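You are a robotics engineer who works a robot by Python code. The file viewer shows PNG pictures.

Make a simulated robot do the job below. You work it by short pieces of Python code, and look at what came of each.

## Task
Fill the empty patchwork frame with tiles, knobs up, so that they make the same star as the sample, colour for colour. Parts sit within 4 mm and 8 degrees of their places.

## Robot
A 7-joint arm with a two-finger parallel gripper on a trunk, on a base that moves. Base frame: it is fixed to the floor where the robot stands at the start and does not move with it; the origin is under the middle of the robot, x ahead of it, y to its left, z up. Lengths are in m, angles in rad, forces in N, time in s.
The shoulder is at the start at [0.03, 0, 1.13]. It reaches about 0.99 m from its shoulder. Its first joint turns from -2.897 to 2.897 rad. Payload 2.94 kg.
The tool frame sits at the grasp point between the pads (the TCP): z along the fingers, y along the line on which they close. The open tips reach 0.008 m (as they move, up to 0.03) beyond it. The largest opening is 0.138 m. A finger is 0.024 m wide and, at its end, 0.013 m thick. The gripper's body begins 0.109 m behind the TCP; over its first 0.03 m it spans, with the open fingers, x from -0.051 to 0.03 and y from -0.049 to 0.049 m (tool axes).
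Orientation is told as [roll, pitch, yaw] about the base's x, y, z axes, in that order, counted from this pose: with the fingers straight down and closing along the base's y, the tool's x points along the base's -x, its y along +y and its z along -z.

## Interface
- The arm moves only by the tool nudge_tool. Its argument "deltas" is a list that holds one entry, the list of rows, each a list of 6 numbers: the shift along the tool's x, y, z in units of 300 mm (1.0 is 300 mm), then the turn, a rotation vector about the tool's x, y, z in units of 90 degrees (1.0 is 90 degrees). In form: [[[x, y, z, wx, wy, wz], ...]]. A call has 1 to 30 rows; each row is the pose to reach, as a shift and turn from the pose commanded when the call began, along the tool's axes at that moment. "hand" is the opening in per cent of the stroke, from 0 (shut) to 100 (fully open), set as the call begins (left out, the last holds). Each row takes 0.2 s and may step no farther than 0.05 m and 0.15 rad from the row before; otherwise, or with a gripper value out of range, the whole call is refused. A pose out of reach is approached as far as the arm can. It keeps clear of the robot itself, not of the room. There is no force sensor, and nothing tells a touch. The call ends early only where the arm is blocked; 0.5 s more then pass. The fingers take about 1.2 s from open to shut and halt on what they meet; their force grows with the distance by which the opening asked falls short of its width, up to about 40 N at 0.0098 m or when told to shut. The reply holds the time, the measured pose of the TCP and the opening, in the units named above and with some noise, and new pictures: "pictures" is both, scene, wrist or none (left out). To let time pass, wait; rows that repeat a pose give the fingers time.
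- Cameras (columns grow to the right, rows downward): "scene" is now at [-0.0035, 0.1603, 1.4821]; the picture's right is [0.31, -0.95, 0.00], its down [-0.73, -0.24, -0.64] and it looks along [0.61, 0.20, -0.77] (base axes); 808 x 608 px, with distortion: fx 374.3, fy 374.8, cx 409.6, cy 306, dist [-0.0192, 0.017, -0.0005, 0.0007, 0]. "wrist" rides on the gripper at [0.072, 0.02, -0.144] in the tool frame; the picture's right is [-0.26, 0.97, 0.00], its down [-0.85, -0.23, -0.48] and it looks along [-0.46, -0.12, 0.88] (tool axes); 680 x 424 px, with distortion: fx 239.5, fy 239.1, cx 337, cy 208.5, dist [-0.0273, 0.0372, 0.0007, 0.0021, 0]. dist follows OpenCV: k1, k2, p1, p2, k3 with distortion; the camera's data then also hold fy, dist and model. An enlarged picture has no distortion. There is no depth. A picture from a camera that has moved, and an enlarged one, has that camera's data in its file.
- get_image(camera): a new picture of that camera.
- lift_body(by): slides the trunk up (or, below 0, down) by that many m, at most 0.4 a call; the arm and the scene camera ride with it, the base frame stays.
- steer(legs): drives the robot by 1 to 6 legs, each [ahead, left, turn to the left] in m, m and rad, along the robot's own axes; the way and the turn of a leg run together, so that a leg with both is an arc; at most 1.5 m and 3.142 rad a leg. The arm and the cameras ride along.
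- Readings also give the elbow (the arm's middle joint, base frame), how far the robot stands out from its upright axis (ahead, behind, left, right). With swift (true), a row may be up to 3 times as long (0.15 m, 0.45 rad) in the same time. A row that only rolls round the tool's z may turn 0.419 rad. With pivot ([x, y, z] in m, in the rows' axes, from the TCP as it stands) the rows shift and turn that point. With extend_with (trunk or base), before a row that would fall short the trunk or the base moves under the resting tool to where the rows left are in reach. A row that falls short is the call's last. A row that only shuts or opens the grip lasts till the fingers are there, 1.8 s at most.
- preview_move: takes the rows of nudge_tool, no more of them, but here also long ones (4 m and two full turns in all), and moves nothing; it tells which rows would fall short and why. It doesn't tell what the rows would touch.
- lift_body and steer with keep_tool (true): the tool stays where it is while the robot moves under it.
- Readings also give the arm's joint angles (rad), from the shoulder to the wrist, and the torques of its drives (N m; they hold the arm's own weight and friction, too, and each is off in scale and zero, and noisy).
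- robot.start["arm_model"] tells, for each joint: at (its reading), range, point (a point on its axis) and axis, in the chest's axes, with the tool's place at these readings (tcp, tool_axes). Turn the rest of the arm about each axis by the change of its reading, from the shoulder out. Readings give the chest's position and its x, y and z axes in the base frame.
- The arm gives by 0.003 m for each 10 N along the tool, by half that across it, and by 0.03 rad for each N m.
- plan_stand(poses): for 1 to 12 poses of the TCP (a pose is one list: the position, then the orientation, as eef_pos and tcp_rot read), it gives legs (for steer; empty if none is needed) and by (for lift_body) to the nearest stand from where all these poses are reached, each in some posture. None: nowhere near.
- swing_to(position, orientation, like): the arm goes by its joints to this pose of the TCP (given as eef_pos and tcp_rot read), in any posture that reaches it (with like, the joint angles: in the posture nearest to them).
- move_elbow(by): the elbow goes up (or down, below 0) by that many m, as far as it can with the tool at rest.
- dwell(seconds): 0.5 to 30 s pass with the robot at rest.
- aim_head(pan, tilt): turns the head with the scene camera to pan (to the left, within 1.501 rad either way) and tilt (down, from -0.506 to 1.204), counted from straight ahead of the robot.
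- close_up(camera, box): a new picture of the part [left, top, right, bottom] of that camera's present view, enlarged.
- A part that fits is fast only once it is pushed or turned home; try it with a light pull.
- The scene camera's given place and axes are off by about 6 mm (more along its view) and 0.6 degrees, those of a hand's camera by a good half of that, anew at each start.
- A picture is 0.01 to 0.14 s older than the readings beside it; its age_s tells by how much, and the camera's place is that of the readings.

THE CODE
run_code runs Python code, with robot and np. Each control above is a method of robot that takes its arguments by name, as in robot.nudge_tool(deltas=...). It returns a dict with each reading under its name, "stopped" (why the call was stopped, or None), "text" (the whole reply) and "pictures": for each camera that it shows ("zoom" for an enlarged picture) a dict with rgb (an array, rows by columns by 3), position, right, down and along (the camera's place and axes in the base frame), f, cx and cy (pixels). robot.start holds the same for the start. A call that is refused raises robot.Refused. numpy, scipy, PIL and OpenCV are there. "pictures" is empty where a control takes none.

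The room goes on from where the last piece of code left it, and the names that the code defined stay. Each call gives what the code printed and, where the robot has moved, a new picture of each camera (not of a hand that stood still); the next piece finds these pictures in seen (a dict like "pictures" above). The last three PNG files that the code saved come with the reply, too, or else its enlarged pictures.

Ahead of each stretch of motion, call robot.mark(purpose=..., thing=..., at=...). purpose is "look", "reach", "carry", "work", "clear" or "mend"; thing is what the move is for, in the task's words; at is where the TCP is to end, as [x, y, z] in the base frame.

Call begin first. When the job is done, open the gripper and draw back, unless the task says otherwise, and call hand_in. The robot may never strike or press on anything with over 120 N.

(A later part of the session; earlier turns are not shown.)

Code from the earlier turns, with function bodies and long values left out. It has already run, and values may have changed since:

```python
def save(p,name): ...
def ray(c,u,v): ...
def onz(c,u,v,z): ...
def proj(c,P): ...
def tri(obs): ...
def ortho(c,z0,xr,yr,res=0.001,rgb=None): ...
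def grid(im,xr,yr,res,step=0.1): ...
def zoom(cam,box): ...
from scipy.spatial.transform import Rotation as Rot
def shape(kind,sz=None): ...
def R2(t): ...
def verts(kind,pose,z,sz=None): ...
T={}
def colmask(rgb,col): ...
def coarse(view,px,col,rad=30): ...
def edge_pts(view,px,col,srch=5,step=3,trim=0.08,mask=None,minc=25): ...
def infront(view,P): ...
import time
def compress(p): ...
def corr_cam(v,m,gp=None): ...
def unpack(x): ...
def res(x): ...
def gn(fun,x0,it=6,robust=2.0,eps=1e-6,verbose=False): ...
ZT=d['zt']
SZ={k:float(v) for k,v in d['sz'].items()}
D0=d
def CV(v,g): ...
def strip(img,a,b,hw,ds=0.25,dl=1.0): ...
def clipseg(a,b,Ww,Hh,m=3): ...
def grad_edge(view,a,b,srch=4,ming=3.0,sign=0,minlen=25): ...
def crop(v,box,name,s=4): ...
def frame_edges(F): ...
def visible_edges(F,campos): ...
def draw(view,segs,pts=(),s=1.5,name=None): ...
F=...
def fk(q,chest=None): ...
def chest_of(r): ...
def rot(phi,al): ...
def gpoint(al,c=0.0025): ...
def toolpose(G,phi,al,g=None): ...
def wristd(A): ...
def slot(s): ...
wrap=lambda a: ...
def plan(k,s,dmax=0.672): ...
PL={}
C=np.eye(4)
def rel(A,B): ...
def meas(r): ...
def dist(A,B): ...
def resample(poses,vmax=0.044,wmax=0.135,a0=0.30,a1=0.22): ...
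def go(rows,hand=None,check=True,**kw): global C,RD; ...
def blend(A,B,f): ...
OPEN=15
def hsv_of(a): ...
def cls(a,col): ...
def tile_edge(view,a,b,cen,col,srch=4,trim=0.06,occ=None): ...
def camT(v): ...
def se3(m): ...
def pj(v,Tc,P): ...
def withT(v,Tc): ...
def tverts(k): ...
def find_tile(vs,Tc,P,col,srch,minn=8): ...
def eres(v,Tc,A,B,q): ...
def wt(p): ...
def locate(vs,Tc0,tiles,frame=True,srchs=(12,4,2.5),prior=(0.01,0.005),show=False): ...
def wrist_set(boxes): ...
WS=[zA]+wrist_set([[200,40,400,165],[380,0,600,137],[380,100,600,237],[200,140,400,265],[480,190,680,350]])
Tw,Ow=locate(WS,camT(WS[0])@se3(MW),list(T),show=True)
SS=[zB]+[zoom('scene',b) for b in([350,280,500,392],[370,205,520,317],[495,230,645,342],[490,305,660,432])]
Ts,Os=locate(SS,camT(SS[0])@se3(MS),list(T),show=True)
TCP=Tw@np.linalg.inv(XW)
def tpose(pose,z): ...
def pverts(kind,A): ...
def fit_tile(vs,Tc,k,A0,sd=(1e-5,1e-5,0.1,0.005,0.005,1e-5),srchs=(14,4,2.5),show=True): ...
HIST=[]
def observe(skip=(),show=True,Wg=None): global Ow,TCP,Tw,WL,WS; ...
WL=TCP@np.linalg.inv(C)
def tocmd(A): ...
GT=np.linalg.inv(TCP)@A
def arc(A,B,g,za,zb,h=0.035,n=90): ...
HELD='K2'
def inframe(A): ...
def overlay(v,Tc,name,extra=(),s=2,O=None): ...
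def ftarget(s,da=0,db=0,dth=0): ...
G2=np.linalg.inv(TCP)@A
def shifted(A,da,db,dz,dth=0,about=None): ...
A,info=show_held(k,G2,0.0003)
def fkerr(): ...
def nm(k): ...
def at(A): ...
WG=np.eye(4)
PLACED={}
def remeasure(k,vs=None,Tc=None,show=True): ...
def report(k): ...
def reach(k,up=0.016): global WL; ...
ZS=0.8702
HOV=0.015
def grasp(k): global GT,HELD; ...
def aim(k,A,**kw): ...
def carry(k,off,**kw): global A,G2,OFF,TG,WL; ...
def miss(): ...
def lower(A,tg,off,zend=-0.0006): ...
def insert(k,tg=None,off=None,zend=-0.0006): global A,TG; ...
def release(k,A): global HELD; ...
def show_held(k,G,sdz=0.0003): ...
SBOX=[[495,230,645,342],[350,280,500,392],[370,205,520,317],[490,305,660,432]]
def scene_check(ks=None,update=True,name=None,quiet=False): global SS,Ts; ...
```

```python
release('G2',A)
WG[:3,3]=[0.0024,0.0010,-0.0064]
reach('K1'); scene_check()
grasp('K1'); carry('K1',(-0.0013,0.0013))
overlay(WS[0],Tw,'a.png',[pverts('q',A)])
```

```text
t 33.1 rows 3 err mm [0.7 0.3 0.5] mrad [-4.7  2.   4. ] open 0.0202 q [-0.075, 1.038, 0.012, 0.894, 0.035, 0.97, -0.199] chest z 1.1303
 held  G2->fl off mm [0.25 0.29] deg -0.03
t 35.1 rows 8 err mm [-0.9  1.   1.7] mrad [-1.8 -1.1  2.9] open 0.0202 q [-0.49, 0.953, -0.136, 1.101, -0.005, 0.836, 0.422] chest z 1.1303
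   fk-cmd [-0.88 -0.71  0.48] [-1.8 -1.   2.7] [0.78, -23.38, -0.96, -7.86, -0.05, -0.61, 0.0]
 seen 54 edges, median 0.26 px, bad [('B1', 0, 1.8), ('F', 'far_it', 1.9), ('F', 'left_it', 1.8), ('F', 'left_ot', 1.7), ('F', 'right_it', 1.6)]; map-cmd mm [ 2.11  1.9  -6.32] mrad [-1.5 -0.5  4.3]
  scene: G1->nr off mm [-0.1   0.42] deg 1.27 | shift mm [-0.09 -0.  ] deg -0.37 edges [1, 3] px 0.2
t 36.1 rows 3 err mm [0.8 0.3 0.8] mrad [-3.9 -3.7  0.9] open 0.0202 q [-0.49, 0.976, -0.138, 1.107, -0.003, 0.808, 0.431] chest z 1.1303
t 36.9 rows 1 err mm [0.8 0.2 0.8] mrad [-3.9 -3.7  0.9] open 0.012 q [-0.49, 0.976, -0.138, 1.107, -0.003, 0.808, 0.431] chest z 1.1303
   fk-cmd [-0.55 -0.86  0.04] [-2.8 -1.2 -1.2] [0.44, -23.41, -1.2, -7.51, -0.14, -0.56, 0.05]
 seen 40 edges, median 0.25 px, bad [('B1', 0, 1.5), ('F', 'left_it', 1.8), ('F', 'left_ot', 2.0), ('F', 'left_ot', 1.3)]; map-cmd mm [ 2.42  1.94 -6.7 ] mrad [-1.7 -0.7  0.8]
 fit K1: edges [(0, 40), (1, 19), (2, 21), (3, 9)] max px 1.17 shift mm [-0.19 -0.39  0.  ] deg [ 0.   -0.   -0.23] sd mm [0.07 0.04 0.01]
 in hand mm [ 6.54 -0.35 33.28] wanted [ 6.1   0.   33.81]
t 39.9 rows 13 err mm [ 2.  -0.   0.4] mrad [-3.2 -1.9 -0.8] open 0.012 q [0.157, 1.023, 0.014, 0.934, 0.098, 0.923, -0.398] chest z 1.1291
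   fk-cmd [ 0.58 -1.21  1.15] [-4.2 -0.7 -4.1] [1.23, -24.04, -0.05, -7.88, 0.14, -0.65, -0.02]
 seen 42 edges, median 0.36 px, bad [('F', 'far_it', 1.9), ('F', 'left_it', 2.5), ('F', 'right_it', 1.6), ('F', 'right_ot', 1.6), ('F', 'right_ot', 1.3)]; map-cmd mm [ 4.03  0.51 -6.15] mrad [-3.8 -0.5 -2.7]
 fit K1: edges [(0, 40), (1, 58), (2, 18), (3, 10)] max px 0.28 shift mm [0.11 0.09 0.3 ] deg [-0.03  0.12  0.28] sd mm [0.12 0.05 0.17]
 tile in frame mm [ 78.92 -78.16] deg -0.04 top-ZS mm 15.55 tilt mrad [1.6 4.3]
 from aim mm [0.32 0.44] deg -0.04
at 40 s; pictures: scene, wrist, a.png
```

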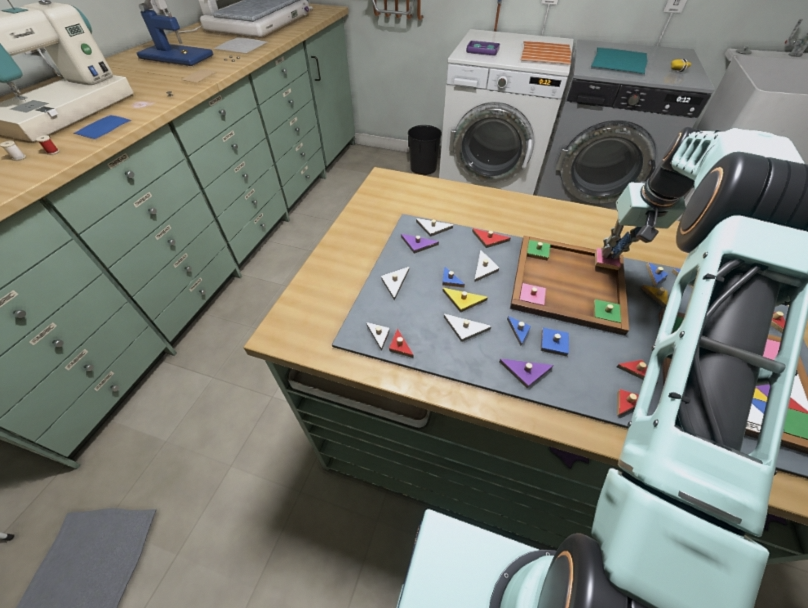

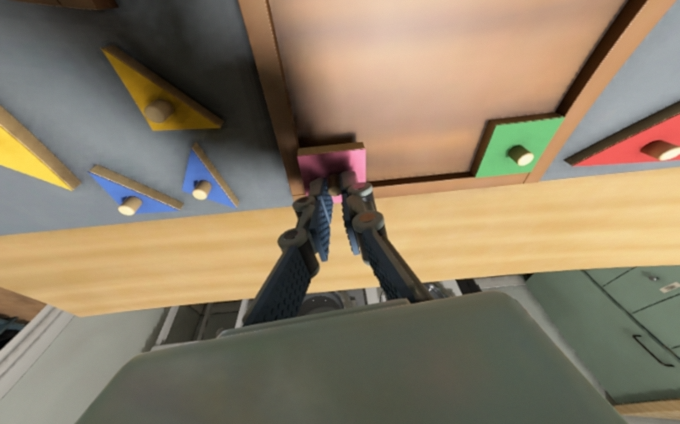

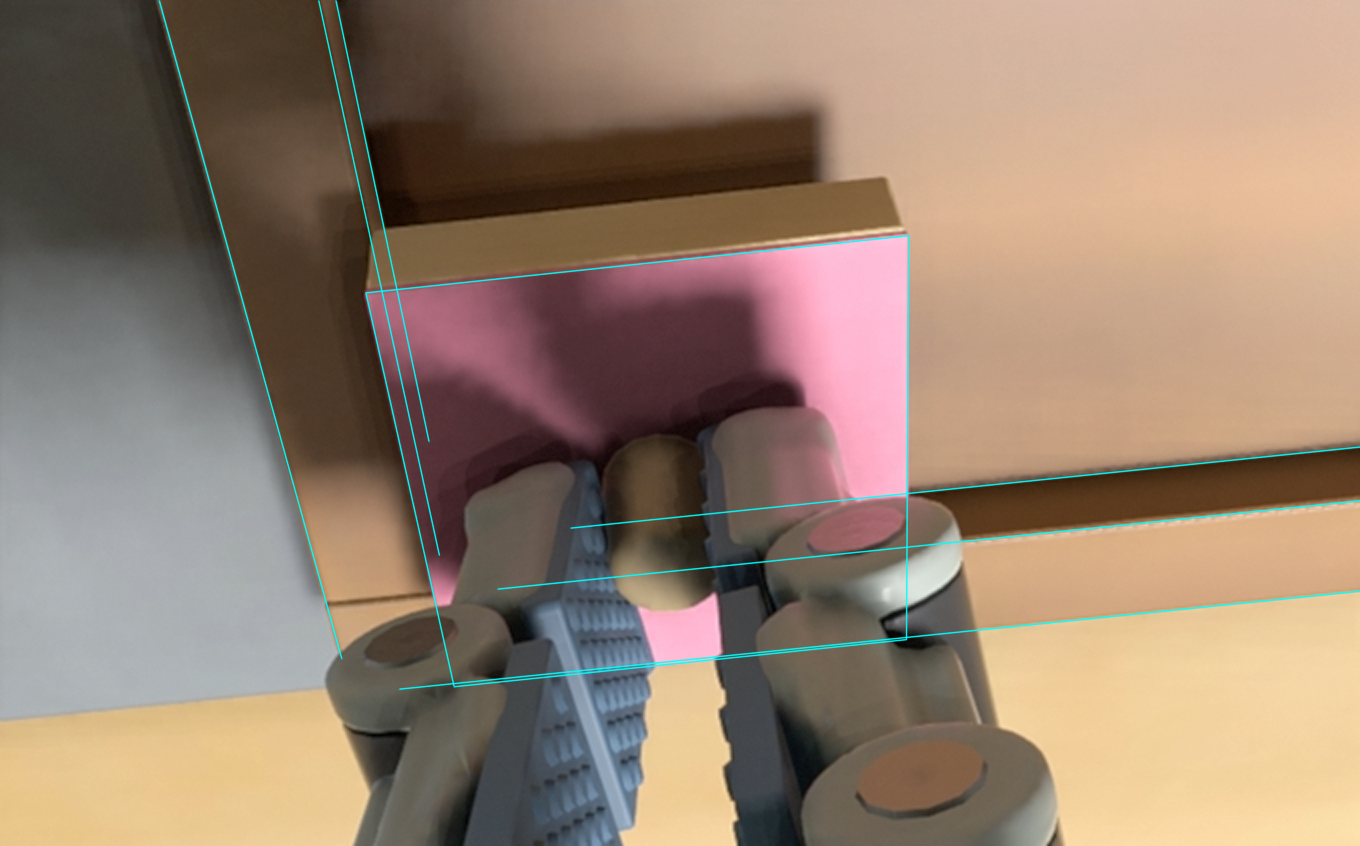

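```python
insert('K1',aim('K1',None,da=0.0002,db=-0.0002),off=(-0.0015,0.0015),zend=-0.0002)
overlay(WS[0],Tw,'a.png',[pverts('q',A)])
```

```text
t 41.3 rows 6 err mm [-0.5  0.4  2. ] mrad [-1.6  3.1  6.4] open 0.012 q [0.166, 1.042, 0.024, 0.942, 0.103, 0.901, -0.414] chest z 1.1291
   fk-cmd [-0.36 -0.75  1.66] [-0.2  4.7  2.5] [0.32, -23.18, -0.15, -8.35, 0.08, -0.57, 0.02]
 seen 42 edges, median 0.47 px, bad [('F', 'far_it', 2.0), ('F', 'far_ib', 2.9), ('F', 'left_it', 3.0), ('F', 'right_it', 1.3), ('F', 'right_it', 1.8), ('F', 'right_ot', 1.5), ('F', 'right_ot', 1.3)]; map-cmd mm [ 2.84  1.36 -5.71] mrad [-0.3  4.4  5.2]
 fit K1: edges [(0, 40), (1, 61), (2, 19), (3, 10)] max px 0.20 shift mm [ 0.02  0.01 -0.06] deg [-0.02  0.05  0.1 ] sd mm [0.11 0.05 0.16]
 tile in frame mm [ 77.68 -77.5 ] deg 0.49 top-ZS mm 0.17 tilt mrad [ 5.8 -3.1]
 from aim mm [-1.12  1.3 ] deg 0.49
at 41 s; pictures: scene, wrist, a.png
```

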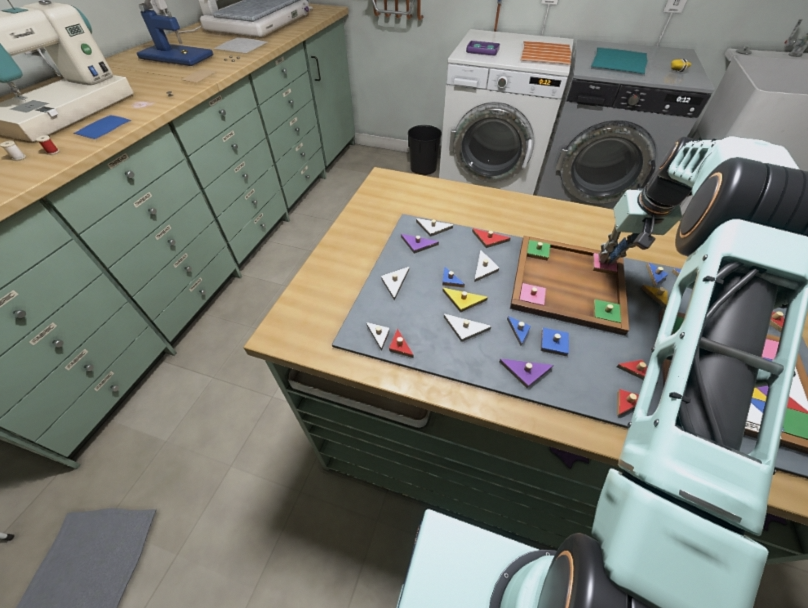

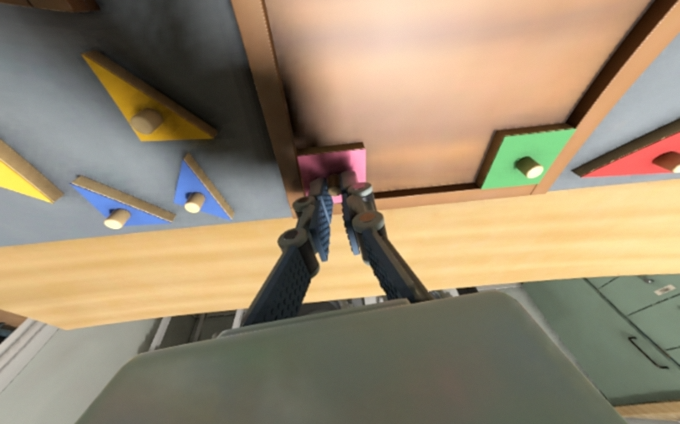

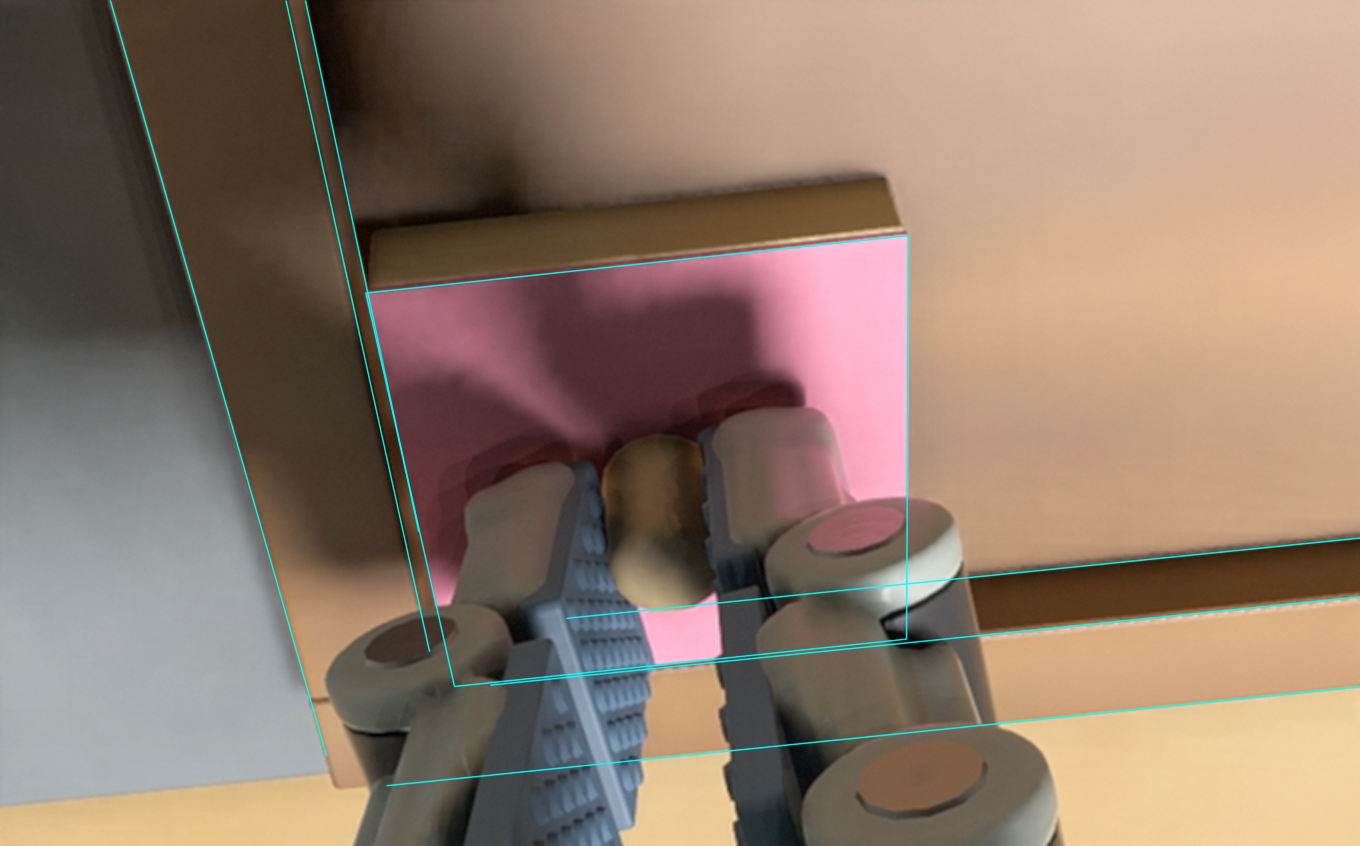

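```python
def trim(k,gain=1.0,dz=0.0003,extra=(0,0)):
    global A
    e=-(A[:2,3]-TG[:2])@R2(F[2])*gain+np.array(extra); dth=-wrap(np.arctan2(A[1,0],A[0,0])-TG[2])*gain
    c=(np.linalg.inv(WL)@A)[:3,3]
    rows=[shifted(C,e[0],e[1],dz+0.0003,dth,c),shifted(C,e[0],e[1],dz,dth,c)]
    robot.mark(purpose='carry',thing=nm(k),at=at(rows[-1]))
    go(rows); fkerr(); observe(); A,info=show_held(k,G2); miss()
trim('K1',dz=0.0002)
```

```text
t 41.8 rows 2 err mm [-0.3 -0.1  1.5] mrad [-0.5  0.3  3.9] open 0.012 q [0.166, 1.042, 0.021, 0.941, 0.105, 0.899, -0.408] chest z 1.1292
   fk-cmd [-0.73 -0.99  1.95] [0.6 2.3 2.7] [1.38, -22.4, -0.05, -7.89, 0.02, -0.46, -0.02]
 seen 40 edges, median 0.35 px, bad [('F', 'far_it', 2.0), ('F', 'far_ib', 2.9), ('F', 'left_it', 3.0), ('F', 'right_ot', 1.9), ('F', 'right_ot', 1.5), ('F', 'right_ot', 1.5)]; map-cmd mm [ 2.34  1.2  -6.01] mrad [0.2 1.9 5.9]
 fit K1: edges [(0, 40), (1, 60), (2, 19), (3, 10)] max px 0.25 shift mm [-0.   -0.   -0.03] deg [0.   0.09 0.15] sd mm [0.11 0.05 0.16]
 tile in frame mm [ 78.34 -78.87] deg 0.06 top-ZS mm 0.11 tilt mrad [ 3.9 -4. ]
 from aim mm [-0.46 -0.07] deg 0.06
at 42 s; pictures: scene, wrist, 322_zoom.png, 323_zoom.png, 324_zoom.png
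```

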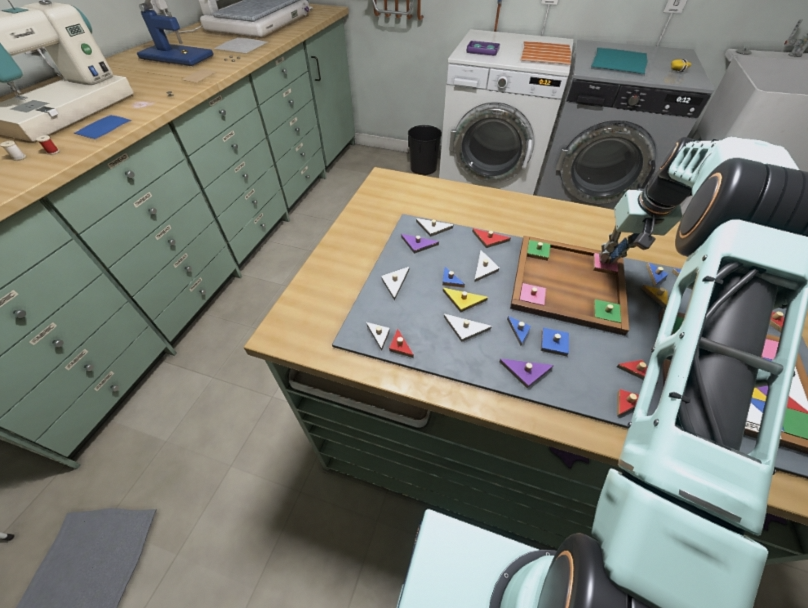

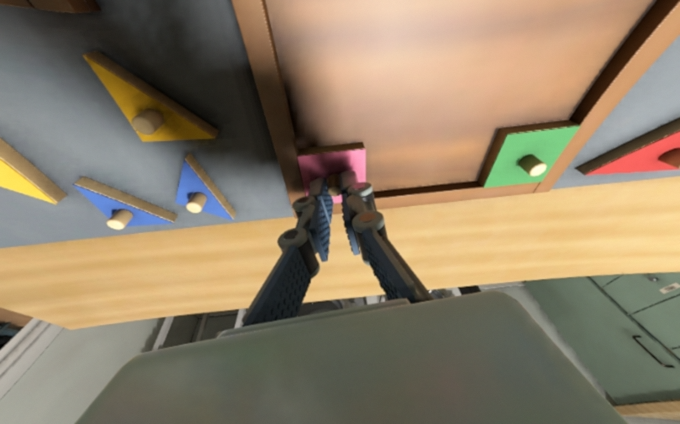

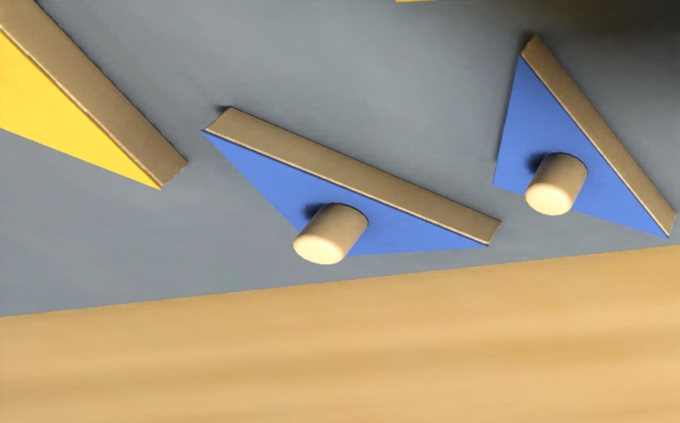

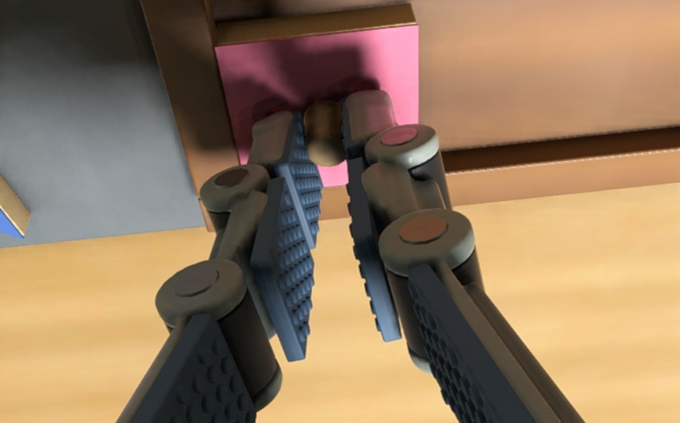

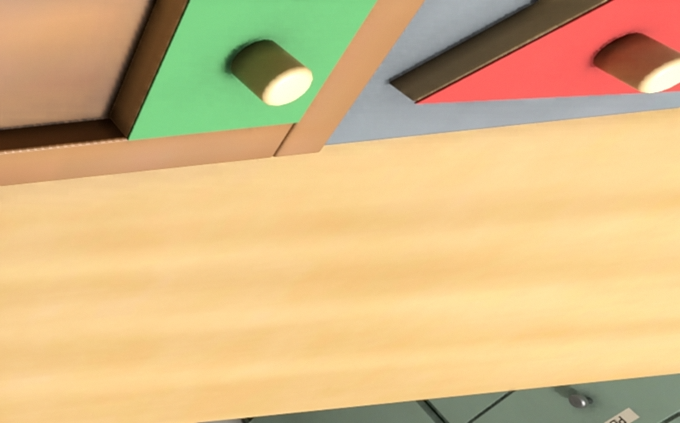

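```python
HI=0.10475
def sep(P,Q):
    best=-1
    for A_,B_ in((P,Q),(Q,P)):
        e=np.roll(A_,-1,0)-A_; nn=np.c_[e[:,1],-e[:,0]]/np.linalg.norm(e,axis=1)[:,None]
        best=max(best,((B_[None]-A_[:,None])*nn[:,None]).sum(2).min(1).max())
    return best
def gaps(k,pose,others=None):
    P=verts(T[k]['kind'],pose,0)[:,:2]; g={'wall':HI-np.abs((P-F[:2])@R2(F[2])).max()}
    for o,q in (others if others is not None else {o:T[o]['pose'] for o in PLACED if o!=k}).items():
        if np.linalg.norm(q[:2]-pose[:2])<0.115: g[o]=sep(P,verts(T[o]['kind'],q,0)[:,:2])
    return g
clear=lambda k,pose,others=None:min(gaps(k,pose,others).values())
from scipy.optimize import minimize
def entry(k,tg,want=0.0025,others=None,maxrot=0.30):
    c0=clear(k,tg,others)
    def cost(x):
        d_=np.array([x[0]*1e-3,x[1]*1e-3,x[2]*0.02]); c=clear(k,tg+d_,others)
        pen=sum(max(0,min(c0,0.0003)-clear(k,tg+d_*f,others)) for f in(0.25,0.5,0.75))
        return 30*max(0,want-c)*1e3+60*pen*1e3+np.hypot(x[0],x[1])+abs(x[2])*0.8+100*max(0,abs(d_[2])-maxrot)
    u_=np.array([np.cos(tg[2]),np.sin(tg[2])]); v_=(F[:2]-tg[:2])/np.linalg.norm(F[:2]-tg[:2]); w_=np.array([-u_[1],u_[0]])
    st=[np.r_[v_*3,0],np.r_[0.1,0.1,0]]+[np.r_[u_*13+w_*sg*4,sg*11] for sg in(1,-1)]
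    best=min((minimize(cost,s,method='Nelder-Mead',options=dict(xatol=0.02,fatol=0.02,initial_simplex=s+np.r_[np.zeros((1,3)),np.eye(3)*1.5])) for s in st),key=lambda r:r.fun)
    d_=np.array([best.x[0]*1e-3,best.x[1]*1e-3,best.x[2]*0.02]); return tg+d_,clear(k,tg+d_,others)
release('K1',A)
for kk in ('W2','B3','B4','R4','Y2','P1','B1','R2'):
    b=plan(kk,PL[kk]['slot'],0.684); PL[kk].update(phi=b[1],al=b[2],dl=b[3]); print(kk,PL[kk]['slot'],np.degrees(b[1:4]).round(0),np.round(b[4:],3))
WG[:3,3]=[0.0027,0.0011,-0.0063]
reach('W3'); scene_check(name='a.png')
tg=slot('Wl'); en,c=entry('W3',tg); print(gaps('W3',tg),((en-tg)[:2]@R2(F[2])*1000).round(1),np.degrees(en[2]-tg[2]),c)
```

```text
t 43.1 rows 3 err mm [-0.9 -1.3  1.8] mrad [-0.5  0.3  3.9] open 0.0202 q [0.168, 1.023, 0.021, 0.932, 0.103, 0.927, -0.407] chest z 1.1291
 held  K1->fr off mm [-0.26 -0.27] deg 0.06
W2 Wf [25. 30. -3.] [0.677 0.601]
B3 Bn [-20.  20.  36.] [0.68  0.495]
B4 Br [-25.  26.  94.] [0.683 0.654]
R4 Rl [-5. 26.  3.] [0.682 0.573]
Y2 Yn [-35.  18.  97.] [0.682 0.575]
P1 Pr [ 60.  18. -90.] [0.683 0.592]
B1 Bf [25. 10. -9.] [0.583 0.68 ]
R2 Rf [  90.   12. -119.] [0.494 0.683]
t 45.5 rows 10 err mm [-2.3  0.6  1.8] mrad [-1.8 -0.8 -2.3] open 0.0202 q [-0.295, 1.012, -0.017, 0.949, 0.014, 1.18, 0.017] chest z 1.1291
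   fk-cmd [-2.6   0.24  1.8 ] [-1.1 -1.2 -1.2] [0.71, -24.32, 0.14, -7.24, 0.08, -0.18, -0.02]
 seen 46 edges, median 0.39 px, bad [('G1', 0, 2.0), ('RL', 2, 2.0), ('F', 'far_ib', 2.0), ('F', 'left_ot', 1.9), ('F', 'left_ot', 1.3), ('F', 'near_it', 5.0), ('F', 'right_it', 3.4)]; map-cmd mm [ 1.05  1.98 -5.78] mrad [-1.3  0.1 -1.1]
  scene: K2->nl off mm [ 0.35 -0.55] deg -0.06 | shift mm [-0.11  0.11] deg -0.08 edges [0, 1, 2, 3] px 0.1
  scene: G2->fl off mm [0.53 0.2 ] deg -0.09 | shift mm [ 0.28 -0.09] deg -0.06 edges [0, 1, 3] px 0.2 UPDATED
{'wall': np.float64(0.00029852329144221257), 'K2': np.float64(0.0013799042408684003), 'G2': np.float64(0.0021429612487243637)} [  3.5 -11.1] 10.26170128193193 0.002499478951136784
at 46 s; pictures: scene, wrist, a.png
```

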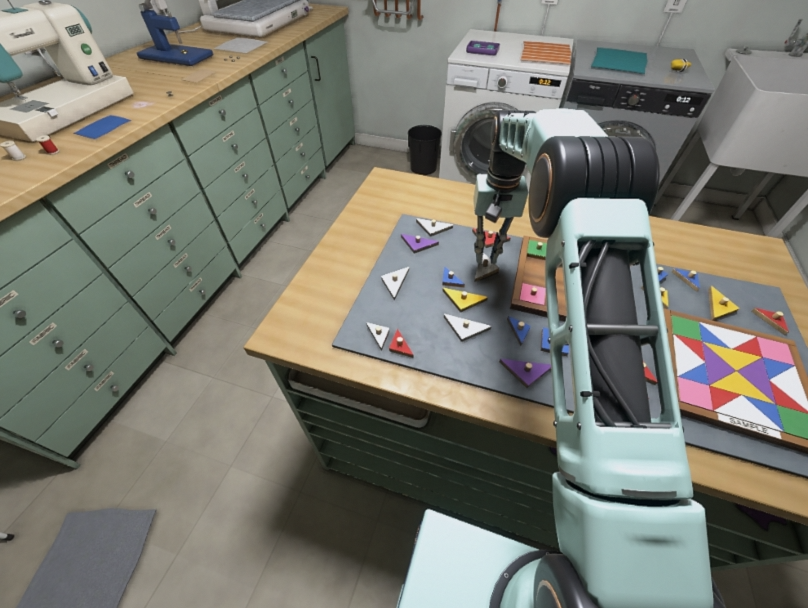

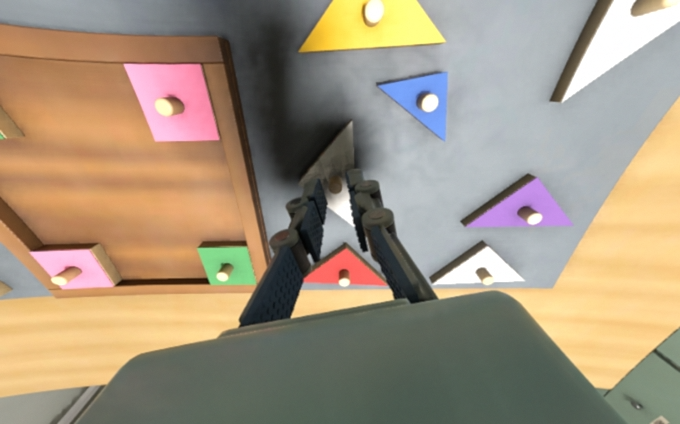

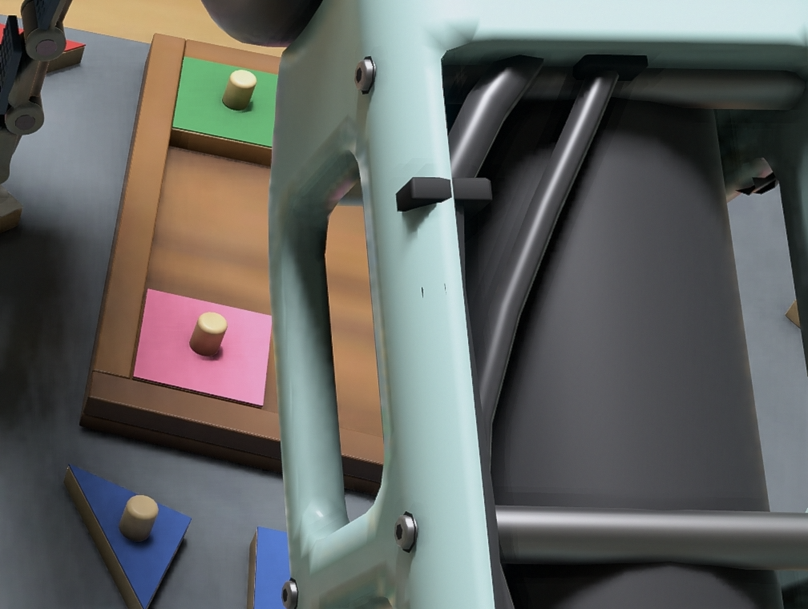

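```python
save(WS[0],'a.png')
A_,info=fit_tile(WS[:1],Tw,'W3',tpose(T['W3']['pose'],ZT),sd=(1e-5,1e-5,.03,.002,.002,1e-5))
im=WS[0]['rgb']; px=pj(WS[0],Tw,tverts('W3')); print(px)
for i in range(3):
    a,b=px[i],px[(i+1)%3]; c=px.mean(0); t=(b-a)/np.linalg.norm(b-a); nn=np.array([t[1],-t[0]]); nn*=np.sign(nn@(a-c))
    for f in(0.15,0.3,0.5,0.7,0.85):
        p=a+(b-a)*f; i_=p-4*nn; o_=p+4*nn
        if 0<p[1]<415: print(i,f,im[int(i_[1]),int(i_[0])],im[int(o_[1]),int(o_[0])])
```

```text
fit W3: edges [(0, 39), (1, 31), (2, 14)] max px 0.14 shift mm [ 0.05 -0.   -0.  ] deg [0. 0. 0.] sd mm [0.07 0.06 0.01]
[[1.84207094e+02 2.56198829e+02]
 [4.18594929e+02 4.33297648e+02]
 [4.01333224e+02 8.29059488e-02]]
0 0.15 [71 70 60] [70 70 60]
0 0.3 [38 45 49] [16 23 28]
0 0.5 [219 213 205] [20 26 28]
0 0.7 [255 255 255] [162 167 169]
0 0.85 [255 255 255] [172 178 181]
1 0.15 [45 52 55] [42 50 52]
1 0.3 [47 55 57] [80 79 67]
1 0.5 [76 77 66] [76 79 72]
1 0.7 [93 90 80] [40 42 41]
1 0.85 [117 113 103] [61 63 64]
2 0.15 [82 78 66] [59 49 35]
2 0.3 [82 79 67] [63 51 35]
2 0.5 [89 85 77] [53 45 31]
2 0.7 [93 89 80] [51 41 29]
2 0.85 [106 103  90] [55 43 29]
at 46 s; pictures: a.png
```

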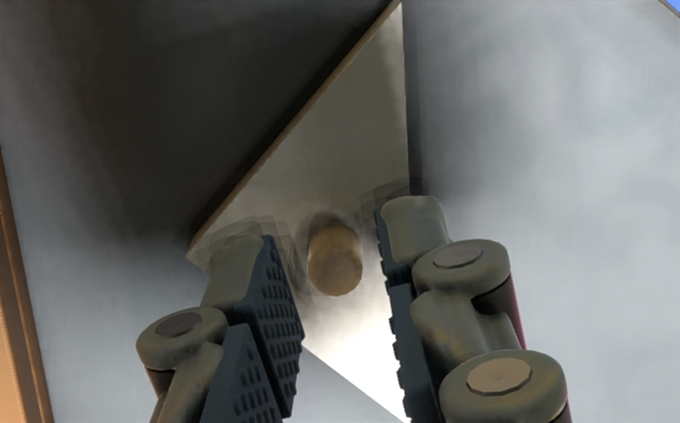

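```python
_cls0=cls
def cls(a,col):
    if col=='W':
        H,S,V=hsv_of(a); return (S<np.interp(V,[0.3,0.6],[0.29,0.17]))&(V>0.24)
    return _cls0(a,col)
def HV(k): return WS[:1] if T[k]['kind']!='l' else [WS[0],WS[2],WS[5]]
def grasp(k):
    global GT,HELD
    p=T[k]['pose']; pl=PL[k]
    A,info=fit_tile(HV(k),Tw,k,tpose(p,ZT),sd=(1e-5,1e-5,.01,.0007,.0007,1e-5),srchs=(6,3),show=False)
    if A is None or np.linalg.norm(A[:2,3]-p[:2])>0.001: print(' tile seen off',None if A is None else ((A[:2,3]-p[:2])*1000).round(2))
    B=tocmd(toolpose([p[0],p[1],ZT],pl['phi'],pl['al'],g=gpoint(pl['al'],0.003)))
    rows=[blend(C,B,s) for s in (0.35,0.8,1.0)]
    robot.mark(purpose='reach',thing=nm(k),at=at(B))
    go(rows); r=go([C.copy()],hand=0,check=False)
    assert 0.0095<r['opening']<0.014,'grip'
    HELD=k; observe()
    A,info=fit_tile(HV(k),Tw,k,tpose(p,ZT),sd=(1e-5,1e-5,.03,.002,.002,1e-5)); GT=np.linalg.inv(TCP)@A
    print(' in hand mm',(GT[:3,3]*1000).round(2),'wanted',(gpoint(pl['al'],0.003)*1000).round(2))
def show_held(k,G,sdz=0.0003):
    A0=TCP@G; A,info=fit_tile(HV(k),Tw,k,A0,sd=(.003,.003,.05,.002,.002,sdz),srchs=(8,4,2.5))
    if abs(info['m'][2])<0.011: A[:3,:3]=Rot.from_euler('z',-0.5*info['m'][2]).as_matrix()@A[:3,:3]
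    print(f" top-ZS mm {(A[2,3]-ZS)*1000:.2f} tilt mrad {(A[:2,2]*1000).round(1)}"); return A,info
p2=lambda A:np.array([A[0,3],A[1,3],np.arctan2(A[1,0],A[0,0])])
def fmtg(g): return ' '.join(f'{a} {b*1000:.2f}' for a,b in g.items() if b<0.006)
def miss(k=None,ref=None):
    ref=TG if ref is None else ref; e=(A[:2,3]-ref[:2])@R2(F[2])
    print(f" from aim mm {(e*1000).round(2)} deg {np.degrees(wrap(p2(A)[2]-ref[2])):.2f} | gaps {fmtg(gaps(HELD,p2(A)))}")
def carry(k,tg,want=0.0025,en=None):
    global WL,A,G2,TG,EN
    TG=tg; EN,c=entry(k,tg,want) if en is None else (en,clear(k,en))
    print(' aim gaps',fmtg(gaps(k,tg)),'| entry',((EN-tg)[:2]@R2(F[2])*1000).round(1),round(np.degrees(EN[2]-tg[2]),1),'room',round(c*1000,2))
    B=np.linalg.inv(WG)@tpose(EN,ZS+HOV)@np.linalg.inv(GT); dz=WG[2,3]
    rows=resample(arc(C,B,GT[:3,3],0.893-dz,0.902-dz,h=0.03),a1=0.12)
    robot.mark(purpose='carry',thing=nm(k),at=at(np.linalg.inv(WG)@tpose(tg,ZS)@np.linalg.inv(GT)))
    r=go(rows); assert r['opening']>0.0095,'lost'
    WL=WG.copy(); observe(); A,info=show_held(k,GT); G2=np.linalg.inv(TCP)@A; miss(ref=EN)
WREST=np.array([0.0028,0.0012,-0.0061])
def insert(k,zend=-0.0002,back=(0.35,0.6,0.3)):
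    """back: how far the arm's error is expected to relax toward its usual value"""
    global A
    G=np.linalg.inv(TCP)@A; z0=A[2,3]; d_=TG-EN; d_[2]=wrap(d_[2])
    W_=[(EN,max(z0-0.001,ZS+0.0135),0.5),(EN,ZS+0.0115,1),(EN,ZS+0.007,1),(EN,ZS+0.003,1)]
    L=max(np.linalg.norm(d_[:2]),abs(d_[2])*0.05)
    fr=[] if L<2e-4 else [1] if L<0.003 else [0.65,1] if L<0.008 else [0.35,0.75,0.95,1]
    W_+=[(EN+d_*f,ZS+0.0017,1) for f in fr]+[(TG,ZS+zend,1)]
    rl=(WREST-(TCP-C)[:3,3])*np.array(back); rows=[]
    for p,z,f in W_:
        B=tocmd(tpose(p,z)@np.linalg.inv(G)); B[:3,3]-=rl*f; rows.append(B)
    robot.mark(purpose='carry',thing=nm(k),at=at(rows[-1]))
    go(rows); observe(); A,info=show_held(k,G2); miss()
def pic(k,name='a.png'):
    v=WS[0] if T[k]['kind']!='l' else zoom('wrist',[222,105,452,248]); overlay(v,Tw,name,[pverts(T[k]['kind'],A)],s=1.5)
def white_aim(k,out=0.0002):
    tg=slot(PL[k]['slot']); u_=np.array([np.cos(tg[2]),np.sin(tg[2])]); w_=np.array([-u_[1],u_[0]]); tg[:2]-=u_*out
    sq=[o for o in PLACED if T[o]['kind']=='q' and np.linalg.norm(T[o]['pose'][:2]-tg[:2])<0.1]
    tg[:2]+=w_*np.mean([(T[o]['pose'][:2]-tg[:2])@w_ for o in sq]); return tg
grasp('W3'); carry('W3',white_aim('W3')); pic('W3')
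```

```text
t 46.7 rows 3 err mm [ 0.2  1.5 -0.9] mrad [-0.9 -0.8 -3.5] open 0.0208 q [-0.29, 1.04, -0.016, 0.946, 0.014, 1.154, 0.014] chest z 1.1292
t 47.4 rows 1 err mm [ 0.2  1.5 -1. ] mrad [-0.9 -0.8 -3.5] open 0.012 q [-0.29, 1.04, -0.016, 0.946, 0.014, 1.154, 0.014] chest z 1.1291
 seen 36 edges, median 0.33 px, bad [('RL', 2, 1.5), ('F', 'left_ot', 2.2), ('F', 'near_it', 5.4)]; map-cmd mm [ 2.13  2.03 -7.09] mrad [-0.5 -0.8 -2.4]
 fit W3: edges [(0, 23), (1, 60), (2, 91), (1, 14), (2, 20), (0, 20), (1, 31), (2, 44)] max px 1.15 shift mm [ 0.13 -0.75  0.  ] deg [-0.   -0.   -0.19] sd mm [0.04 0.03 0.01]
 in hand mm [ 1.25 -0.37 30.69] wanted [ 0.  0. 32.]
 aim gaps wall 0.10 K2 1.83 G2 1.70 | entry [  3.1 -11.3] 10.3 room 2.5
t 49.5 rows 8 err mm [ 0.3 -2.1 -0.2] mrad [-1.3 -0.7  1.7] open 0.012 q [-0.096, 0.997, 0.009, 0.963, -0.007, 1.182, -0.295] chest z 1.1291
 seen 59 edges, median 0.50 px, bad [('G1', 2, 1.8), ('G1', 3, 1.3), ('B3', 1, 2.1), ('B4', 1, 2.0), ('F', 'far_it', 1.7), ('F', 'far_ib', 1.9), ('F', 'left_it', 3.0), ('F', 'left_it', 3.4), ('F', 'left_it', 1.8), ('F', 'left_ot', 2.4), ('F', 'left_ot', 2.0), ('F', 'left_ot', 2.1), ('F', 'left_ib', 5.2), ('F', 'left_ib', 4.3), ('F', 'left_ib', 5.4), ('F', 'near_it', 2.3), ('F', 'near_it', 4.7), ('F', 'near_ib', 1.3), ('F', 'near_ib', 4.1), ('F', 'right_it', 1.5), ('F', 'right_it', 2.2)]; map-cmd mm [ 3.39 -0.18 -7.13] mrad [-0.6  2.1  3.2]
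 fit W3: edges [(0, 14), (1, 50), (2, 60), (1, 13), (2, 19), (0, 15), (1, 26), (2, 44)] max px 0.89 shift mm [ 0.23  0.03 -0.2 ] deg [ 0.01  0.03 -0.01] sd mm [0.07 0.05 0.23]
 top-ZS mm 13.96 tilt mrad [2.6 0.4]
 from aim mm [ 0.6  -1.41] deg 0.18 | gaps wall 3.77 K2 3.08 G2 1.98
at 49 s; pictures: scene, wrist, a.png
```

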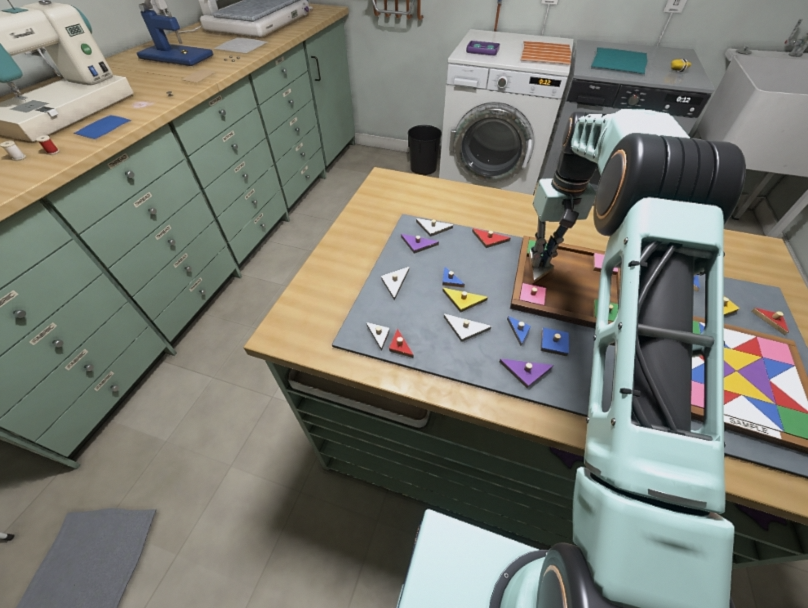

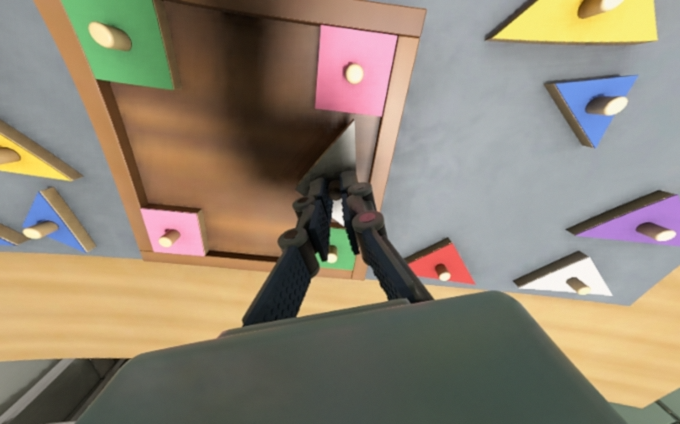

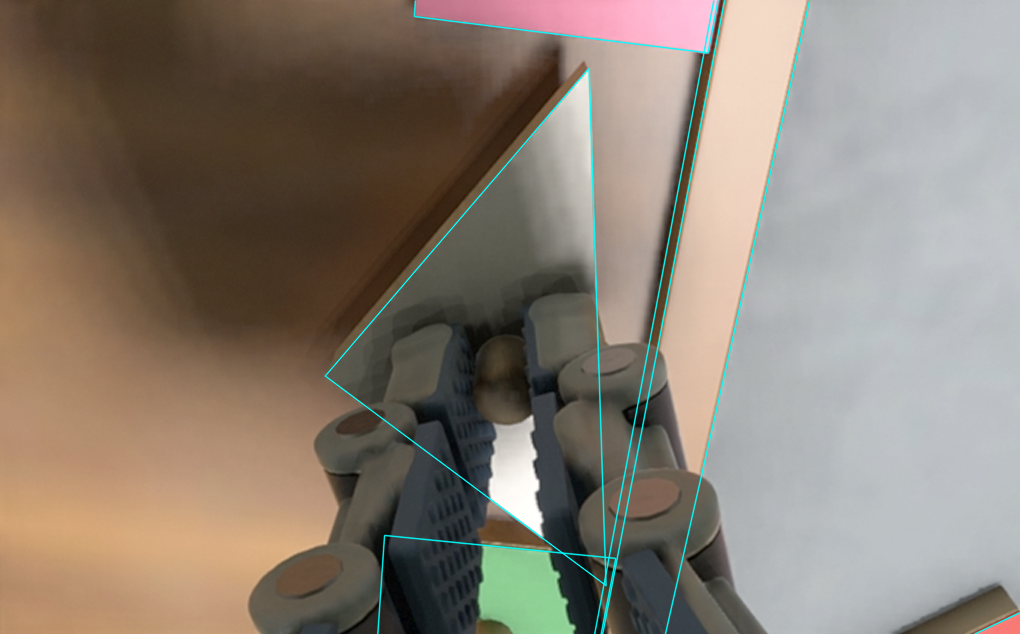

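```python
insert('W3'); pic('W3')
```

```text
t 51.6 rows 9 err mm [ 0.4 -0.4 -0.1] mrad [-1.1  3.4  4.2] open 0.012 q [-0.133, 1.005, -0.024, 0.991, 0.024, 1.145, -0.108] chest z 1.1291
 seen 47 edges, median 0.60 px, bad [('G1', 0, 2.1), ('G1', 1, 1.5), ('G1', 3, 1.3), ('K2', 0, 1.2), ('B3', 1, 2.3), ('F', 'left_it', 1.5), ('F', 'left_ot', 2.7), ('F', 'left_ot', 2.6), ('F', 'left_ot', 2.0), ('F', 'near_it', 2.0), ('F', 'near_it', 5.7), ('F', 'near_ib', 1.5), ('F', 'near_ib', 4.2), ('F', 'right_it', 1.8)]; map-cmd mm [ 3.54  0.74 -6.88] mrad [1.  4.6 3.5]
 fit W3: edges [(0, 14), (1, 61), (2, 90), (1, 13), (2, 20), (0, 12), (1, 30), (2, 40)] max px 1.21 shift mm [-0.12 -0.09 -0.07] deg [ 0.06 -0.03 -0.26] sd mm [0.07 0.05 0.23]
 top-ZS mm -0.33 tilt mrad [ 2.  -2.6]
 from aim mm [0.24 0.03] deg -0.11 | gaps wall -0.03 K2 2.12 G2 1.43
at 52 s; pictures: scene, wrist, a.png
```

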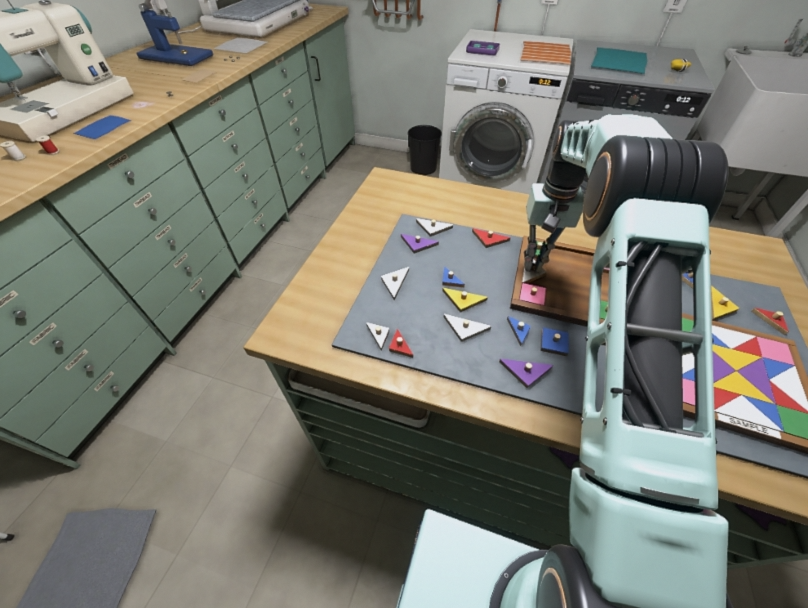

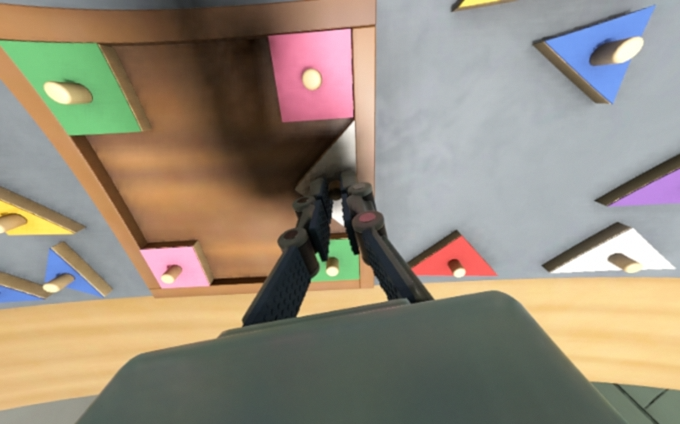

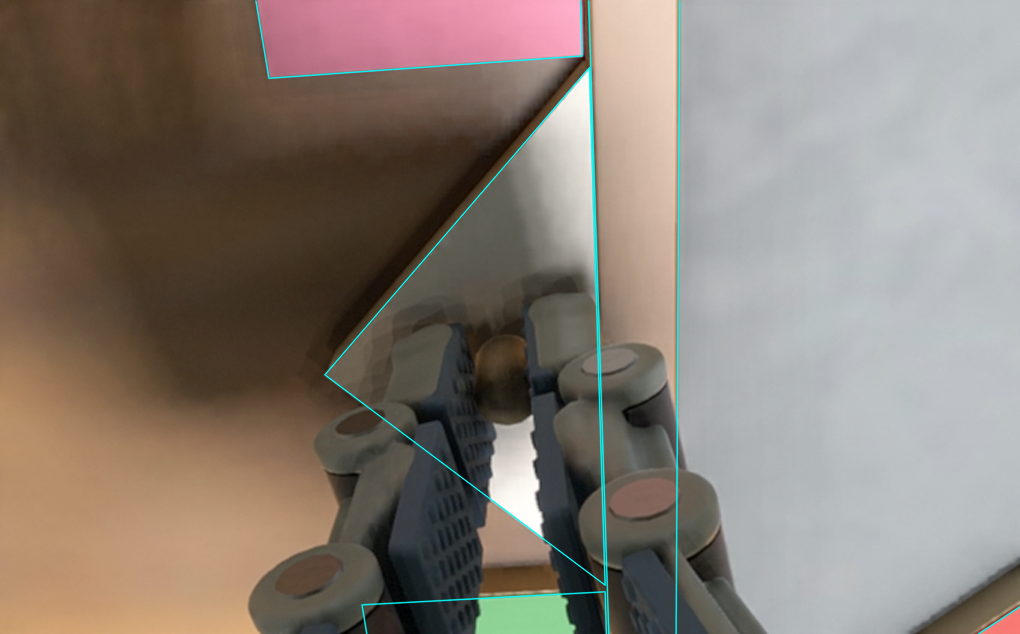

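```python
def bundle(useF=0.6,verbose=True,last=60):
    global ZS,F,SZ,Tw,TCP,WL
    H=[h for h in HIST if h['O']][-last:]; keys=sorted({(o[3],o[5]) for h in H for o in h['O'] if o[3]!='F'}); ki={k:i for i,k in enumerate(keys)}
    P0=np.array([(T[k]['pose'] if (v>0 or k not in PLACED) else D0['t'][k]) for k,v in keys]); placed=np.array([v>0 for k,v in keys])
    Pp=np.array([D0['t'][k] for k,v in keys])
    EK=list(frame_edges(F)); ob=[(ci,o) for ci,h in enumerate(H) for o in h['O']]
    ci=np.array([c for c,o in ob]); isF=np.array([o[3]=='F' for c,o in ob]); ff=np.array([o[0]['f'] for c,o in ob]); cc=np.array([[o[0]['cx'],o[0]['cy']] for c,o in ob])
    q=np.array([o[1] for c,o in ob]); w=np.array([o[2] for c,o in ob])*np.where(isF,useF,1)
    nv=np.array([4 if T[k]['kind']=='q' else 3 for k,v in keys]); kd=np.array(['qsl'.index(T[k]['kind']) for k,v in keys])
    unit=np.zeros((len(keys),4,2))
    for i,(k,v) in enumerate(keys): s=shape(T[k]['kind'],dict(q=1,s=1,l=1)); unit[i,:len(s)]=s
    ia=np.array([4*len(keys)+2*EK.index(o[4]) if o[3]=='F' else 4*ki[o[3],o[5]]+o[4] for c,o in ob])
    ib=np.array([4*len(keys)+2*EK.index(o[4])+1 if o[3]=='F' else 4*ki[o[3],o[5]]+(o[4]+1)%nv[ki[o[3],o[5]]] for c,o in ob])
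    T0=np.array([h['Tw'] for h in H]); nc=len(H)
    def parts(x): return x[:6*nc].reshape(-1,6),x[6*nc:6*nc+P0.size].reshape(-1,3),x[-12:-9],x[-9],x[-8:-1],x[-1]
    def cams(m): return T0[:,:3,:3]@Rot.from_rotvec(m[:,:3]).as_matrix(),T0[:,:3,3]+m[:,3:]
    def raw(x):
        m,P,sz,zs,Fx,bias=parts(x); Rc,tc=cams(m); c,s=np.cos(P[:,2]),np.sin(P[:,2]); u_=unit*sz[kd][:,None,None]
        V=np.stack([c[:,None]*u_[...,0]-s[:,None]*u_[...,1]+P[:,:1],s[:,None]*u_[...,0]+c[:,None]*u_[...,1]+P[:,1:2],np.repeat(np.where(placed,zs,ZT)[:,None],4,1)],-1).reshape(-1,3)
        V=np.r_[V,np.concatenate(list(frame_edges(Fx).values()))]
        def pr(I): p=np.einsum('ni,nij->nj',V[I]-tc[ci],Rc[ci]); return p[:,:2]/p[:,2:]*ff[:,None]+cc
        a,b=pr(ia),pr(ib); t=b-a; nn=np.c_[t[:,1],-t[:,0]]/np.linalg.norm(t,axis=1)[:,None]
        return ((q-a[:,None])*nn[:,None]).sum(2)+np.where(isF,0,bias)[:,None]
    def f(x):
        m,P,sz,zs,Fx,bias=parts(x)
        return np.r_[(raw(x)*w[:,None]).ravel(),(m/0.01).ravel(),((P-np.where(placed[:,None],P0,Pp))/np.where(placed[:,None],[.002,.002,.03],[.0001,.0001,.004])).ravel(),(Fx-F)/0.001,bias/0.1]
    x0=np.r_[np.zeros(6*nc),P0.ravel(),SZ['q'],SZ['s'],SZ['l'],ZS,F,0]
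    x,cov,r=gn(f,x0,it=6,robust=1.5,eps=1e-7); m,P,sz,zs,Fx,bias=parts(x); rr=np.abs(raw(x)).max(1)
    if verbose:
        print('median px',np.median(rr[~isF]).round(3),'before',np.median(np.abs(raw(x0)).max(1)[~isF]).round(3),'frame',np.median(rr[isF]).round(2),'sizes',(sz*1000).round(2),'ZS',round(zs,5),'bias',round(bias,2)); print('dF',((Fx-F)*1000).round(2))
        print(' '.join(f"{k}{v}:{((P[i]-P0[i])[:2]*1000).round(1)},{np.degrees(P[i,2]-P0[i,2]):.1f}" for i,(k,v) in enumerate(keys)))
        R_=raw(x)
        for e in EK:
            I=[j for j,(c_,o) in enumerate(ob) if o[3]=='F' and o[4]==e]
            if I: print(e,len(I),np.percentile(R_[I].mean(1),[15,50,85]).round(1),end='; ')
    return dict(keys=keys,P=P,sz=sz,zs=zs,F=Fx,cams=cams(m),H=H)
t0=time.time(); BA=bundle(); print(time.time()-t0); save(WS[0],'a.png')
```

```text
median px 0.177 before 0.256 frame 0.85 sizes [51.27 50.83 72.42] ZS 0.87022 bias 0.18
dF [ 0.03 -0.23 -0.42 -0.05 -0.01  0.18  0.36]
B10:[-0.1 -0. ],-0.0 B20:[-0.1 -0. ],-0.1 B30:[ 0. -0.],-0.0 B40:[-0.  0.],0.1 BQ0:[-0. -0.],-0.0 G10:[-0. -0.],0.1 G12:[-0.2 -0. ],-0.7 G20:[-0. -0.],0.0 G21:[ 0.1 -0.2],0.1 G22:[ 0.1 -0. ],0.3 K10:[ 0. -0.],-0.1 K11:[ 0.1 -0.3],-0.1 K21:[-0.2 -0. ],-0.1 P10:[-0.1  0.1],-0.0 P20:[0. 0.],-0.0 R10:[0.  0.1],-0.0 R20:[0.1 0.2],0.0 R30:[0.2 0. ],0.0 RL0:[0.1 0. ],0.0 W10:[-0. -0.],-0.0 W20:[ 0.1 -0. ],-0.0 W30:[ 0.  -0.1],-0.0 W40:[-0.1  0. ],0.0 Ws0:[0. 0.],0.0 Y10:[-0.  -0.1],0.0 Y20:[-0.  0.],0.1 Ys0:[-0.  -0.1],0.1
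far_it 18 [-0.9  0.   0.4]; far_ot 18 [-0.1  0.   0.3]; far_ib 19 [-0.9 -0.5  1.7]; left_it 43 [-2.6 -0.4  0.5]; left_ot 45 [-0.6  0.2  1.7]; left_ib 7 [-0.5  2.3  3. ]; near_it 33 [-0.9  0.6  2.1]; near_ot 36 [-1.1 -0.2  2.1]; near_ib 4 [-4.2 -1.3  0.6]; right_it 25 [-0.6  0.1  1.1]; right_ot 28 [-0.7 -0.2  0.2]; right_ib 24 [-0.3  0.2  0.4]; 1.2857868671417236
at 52 s; pictures: a.png
```

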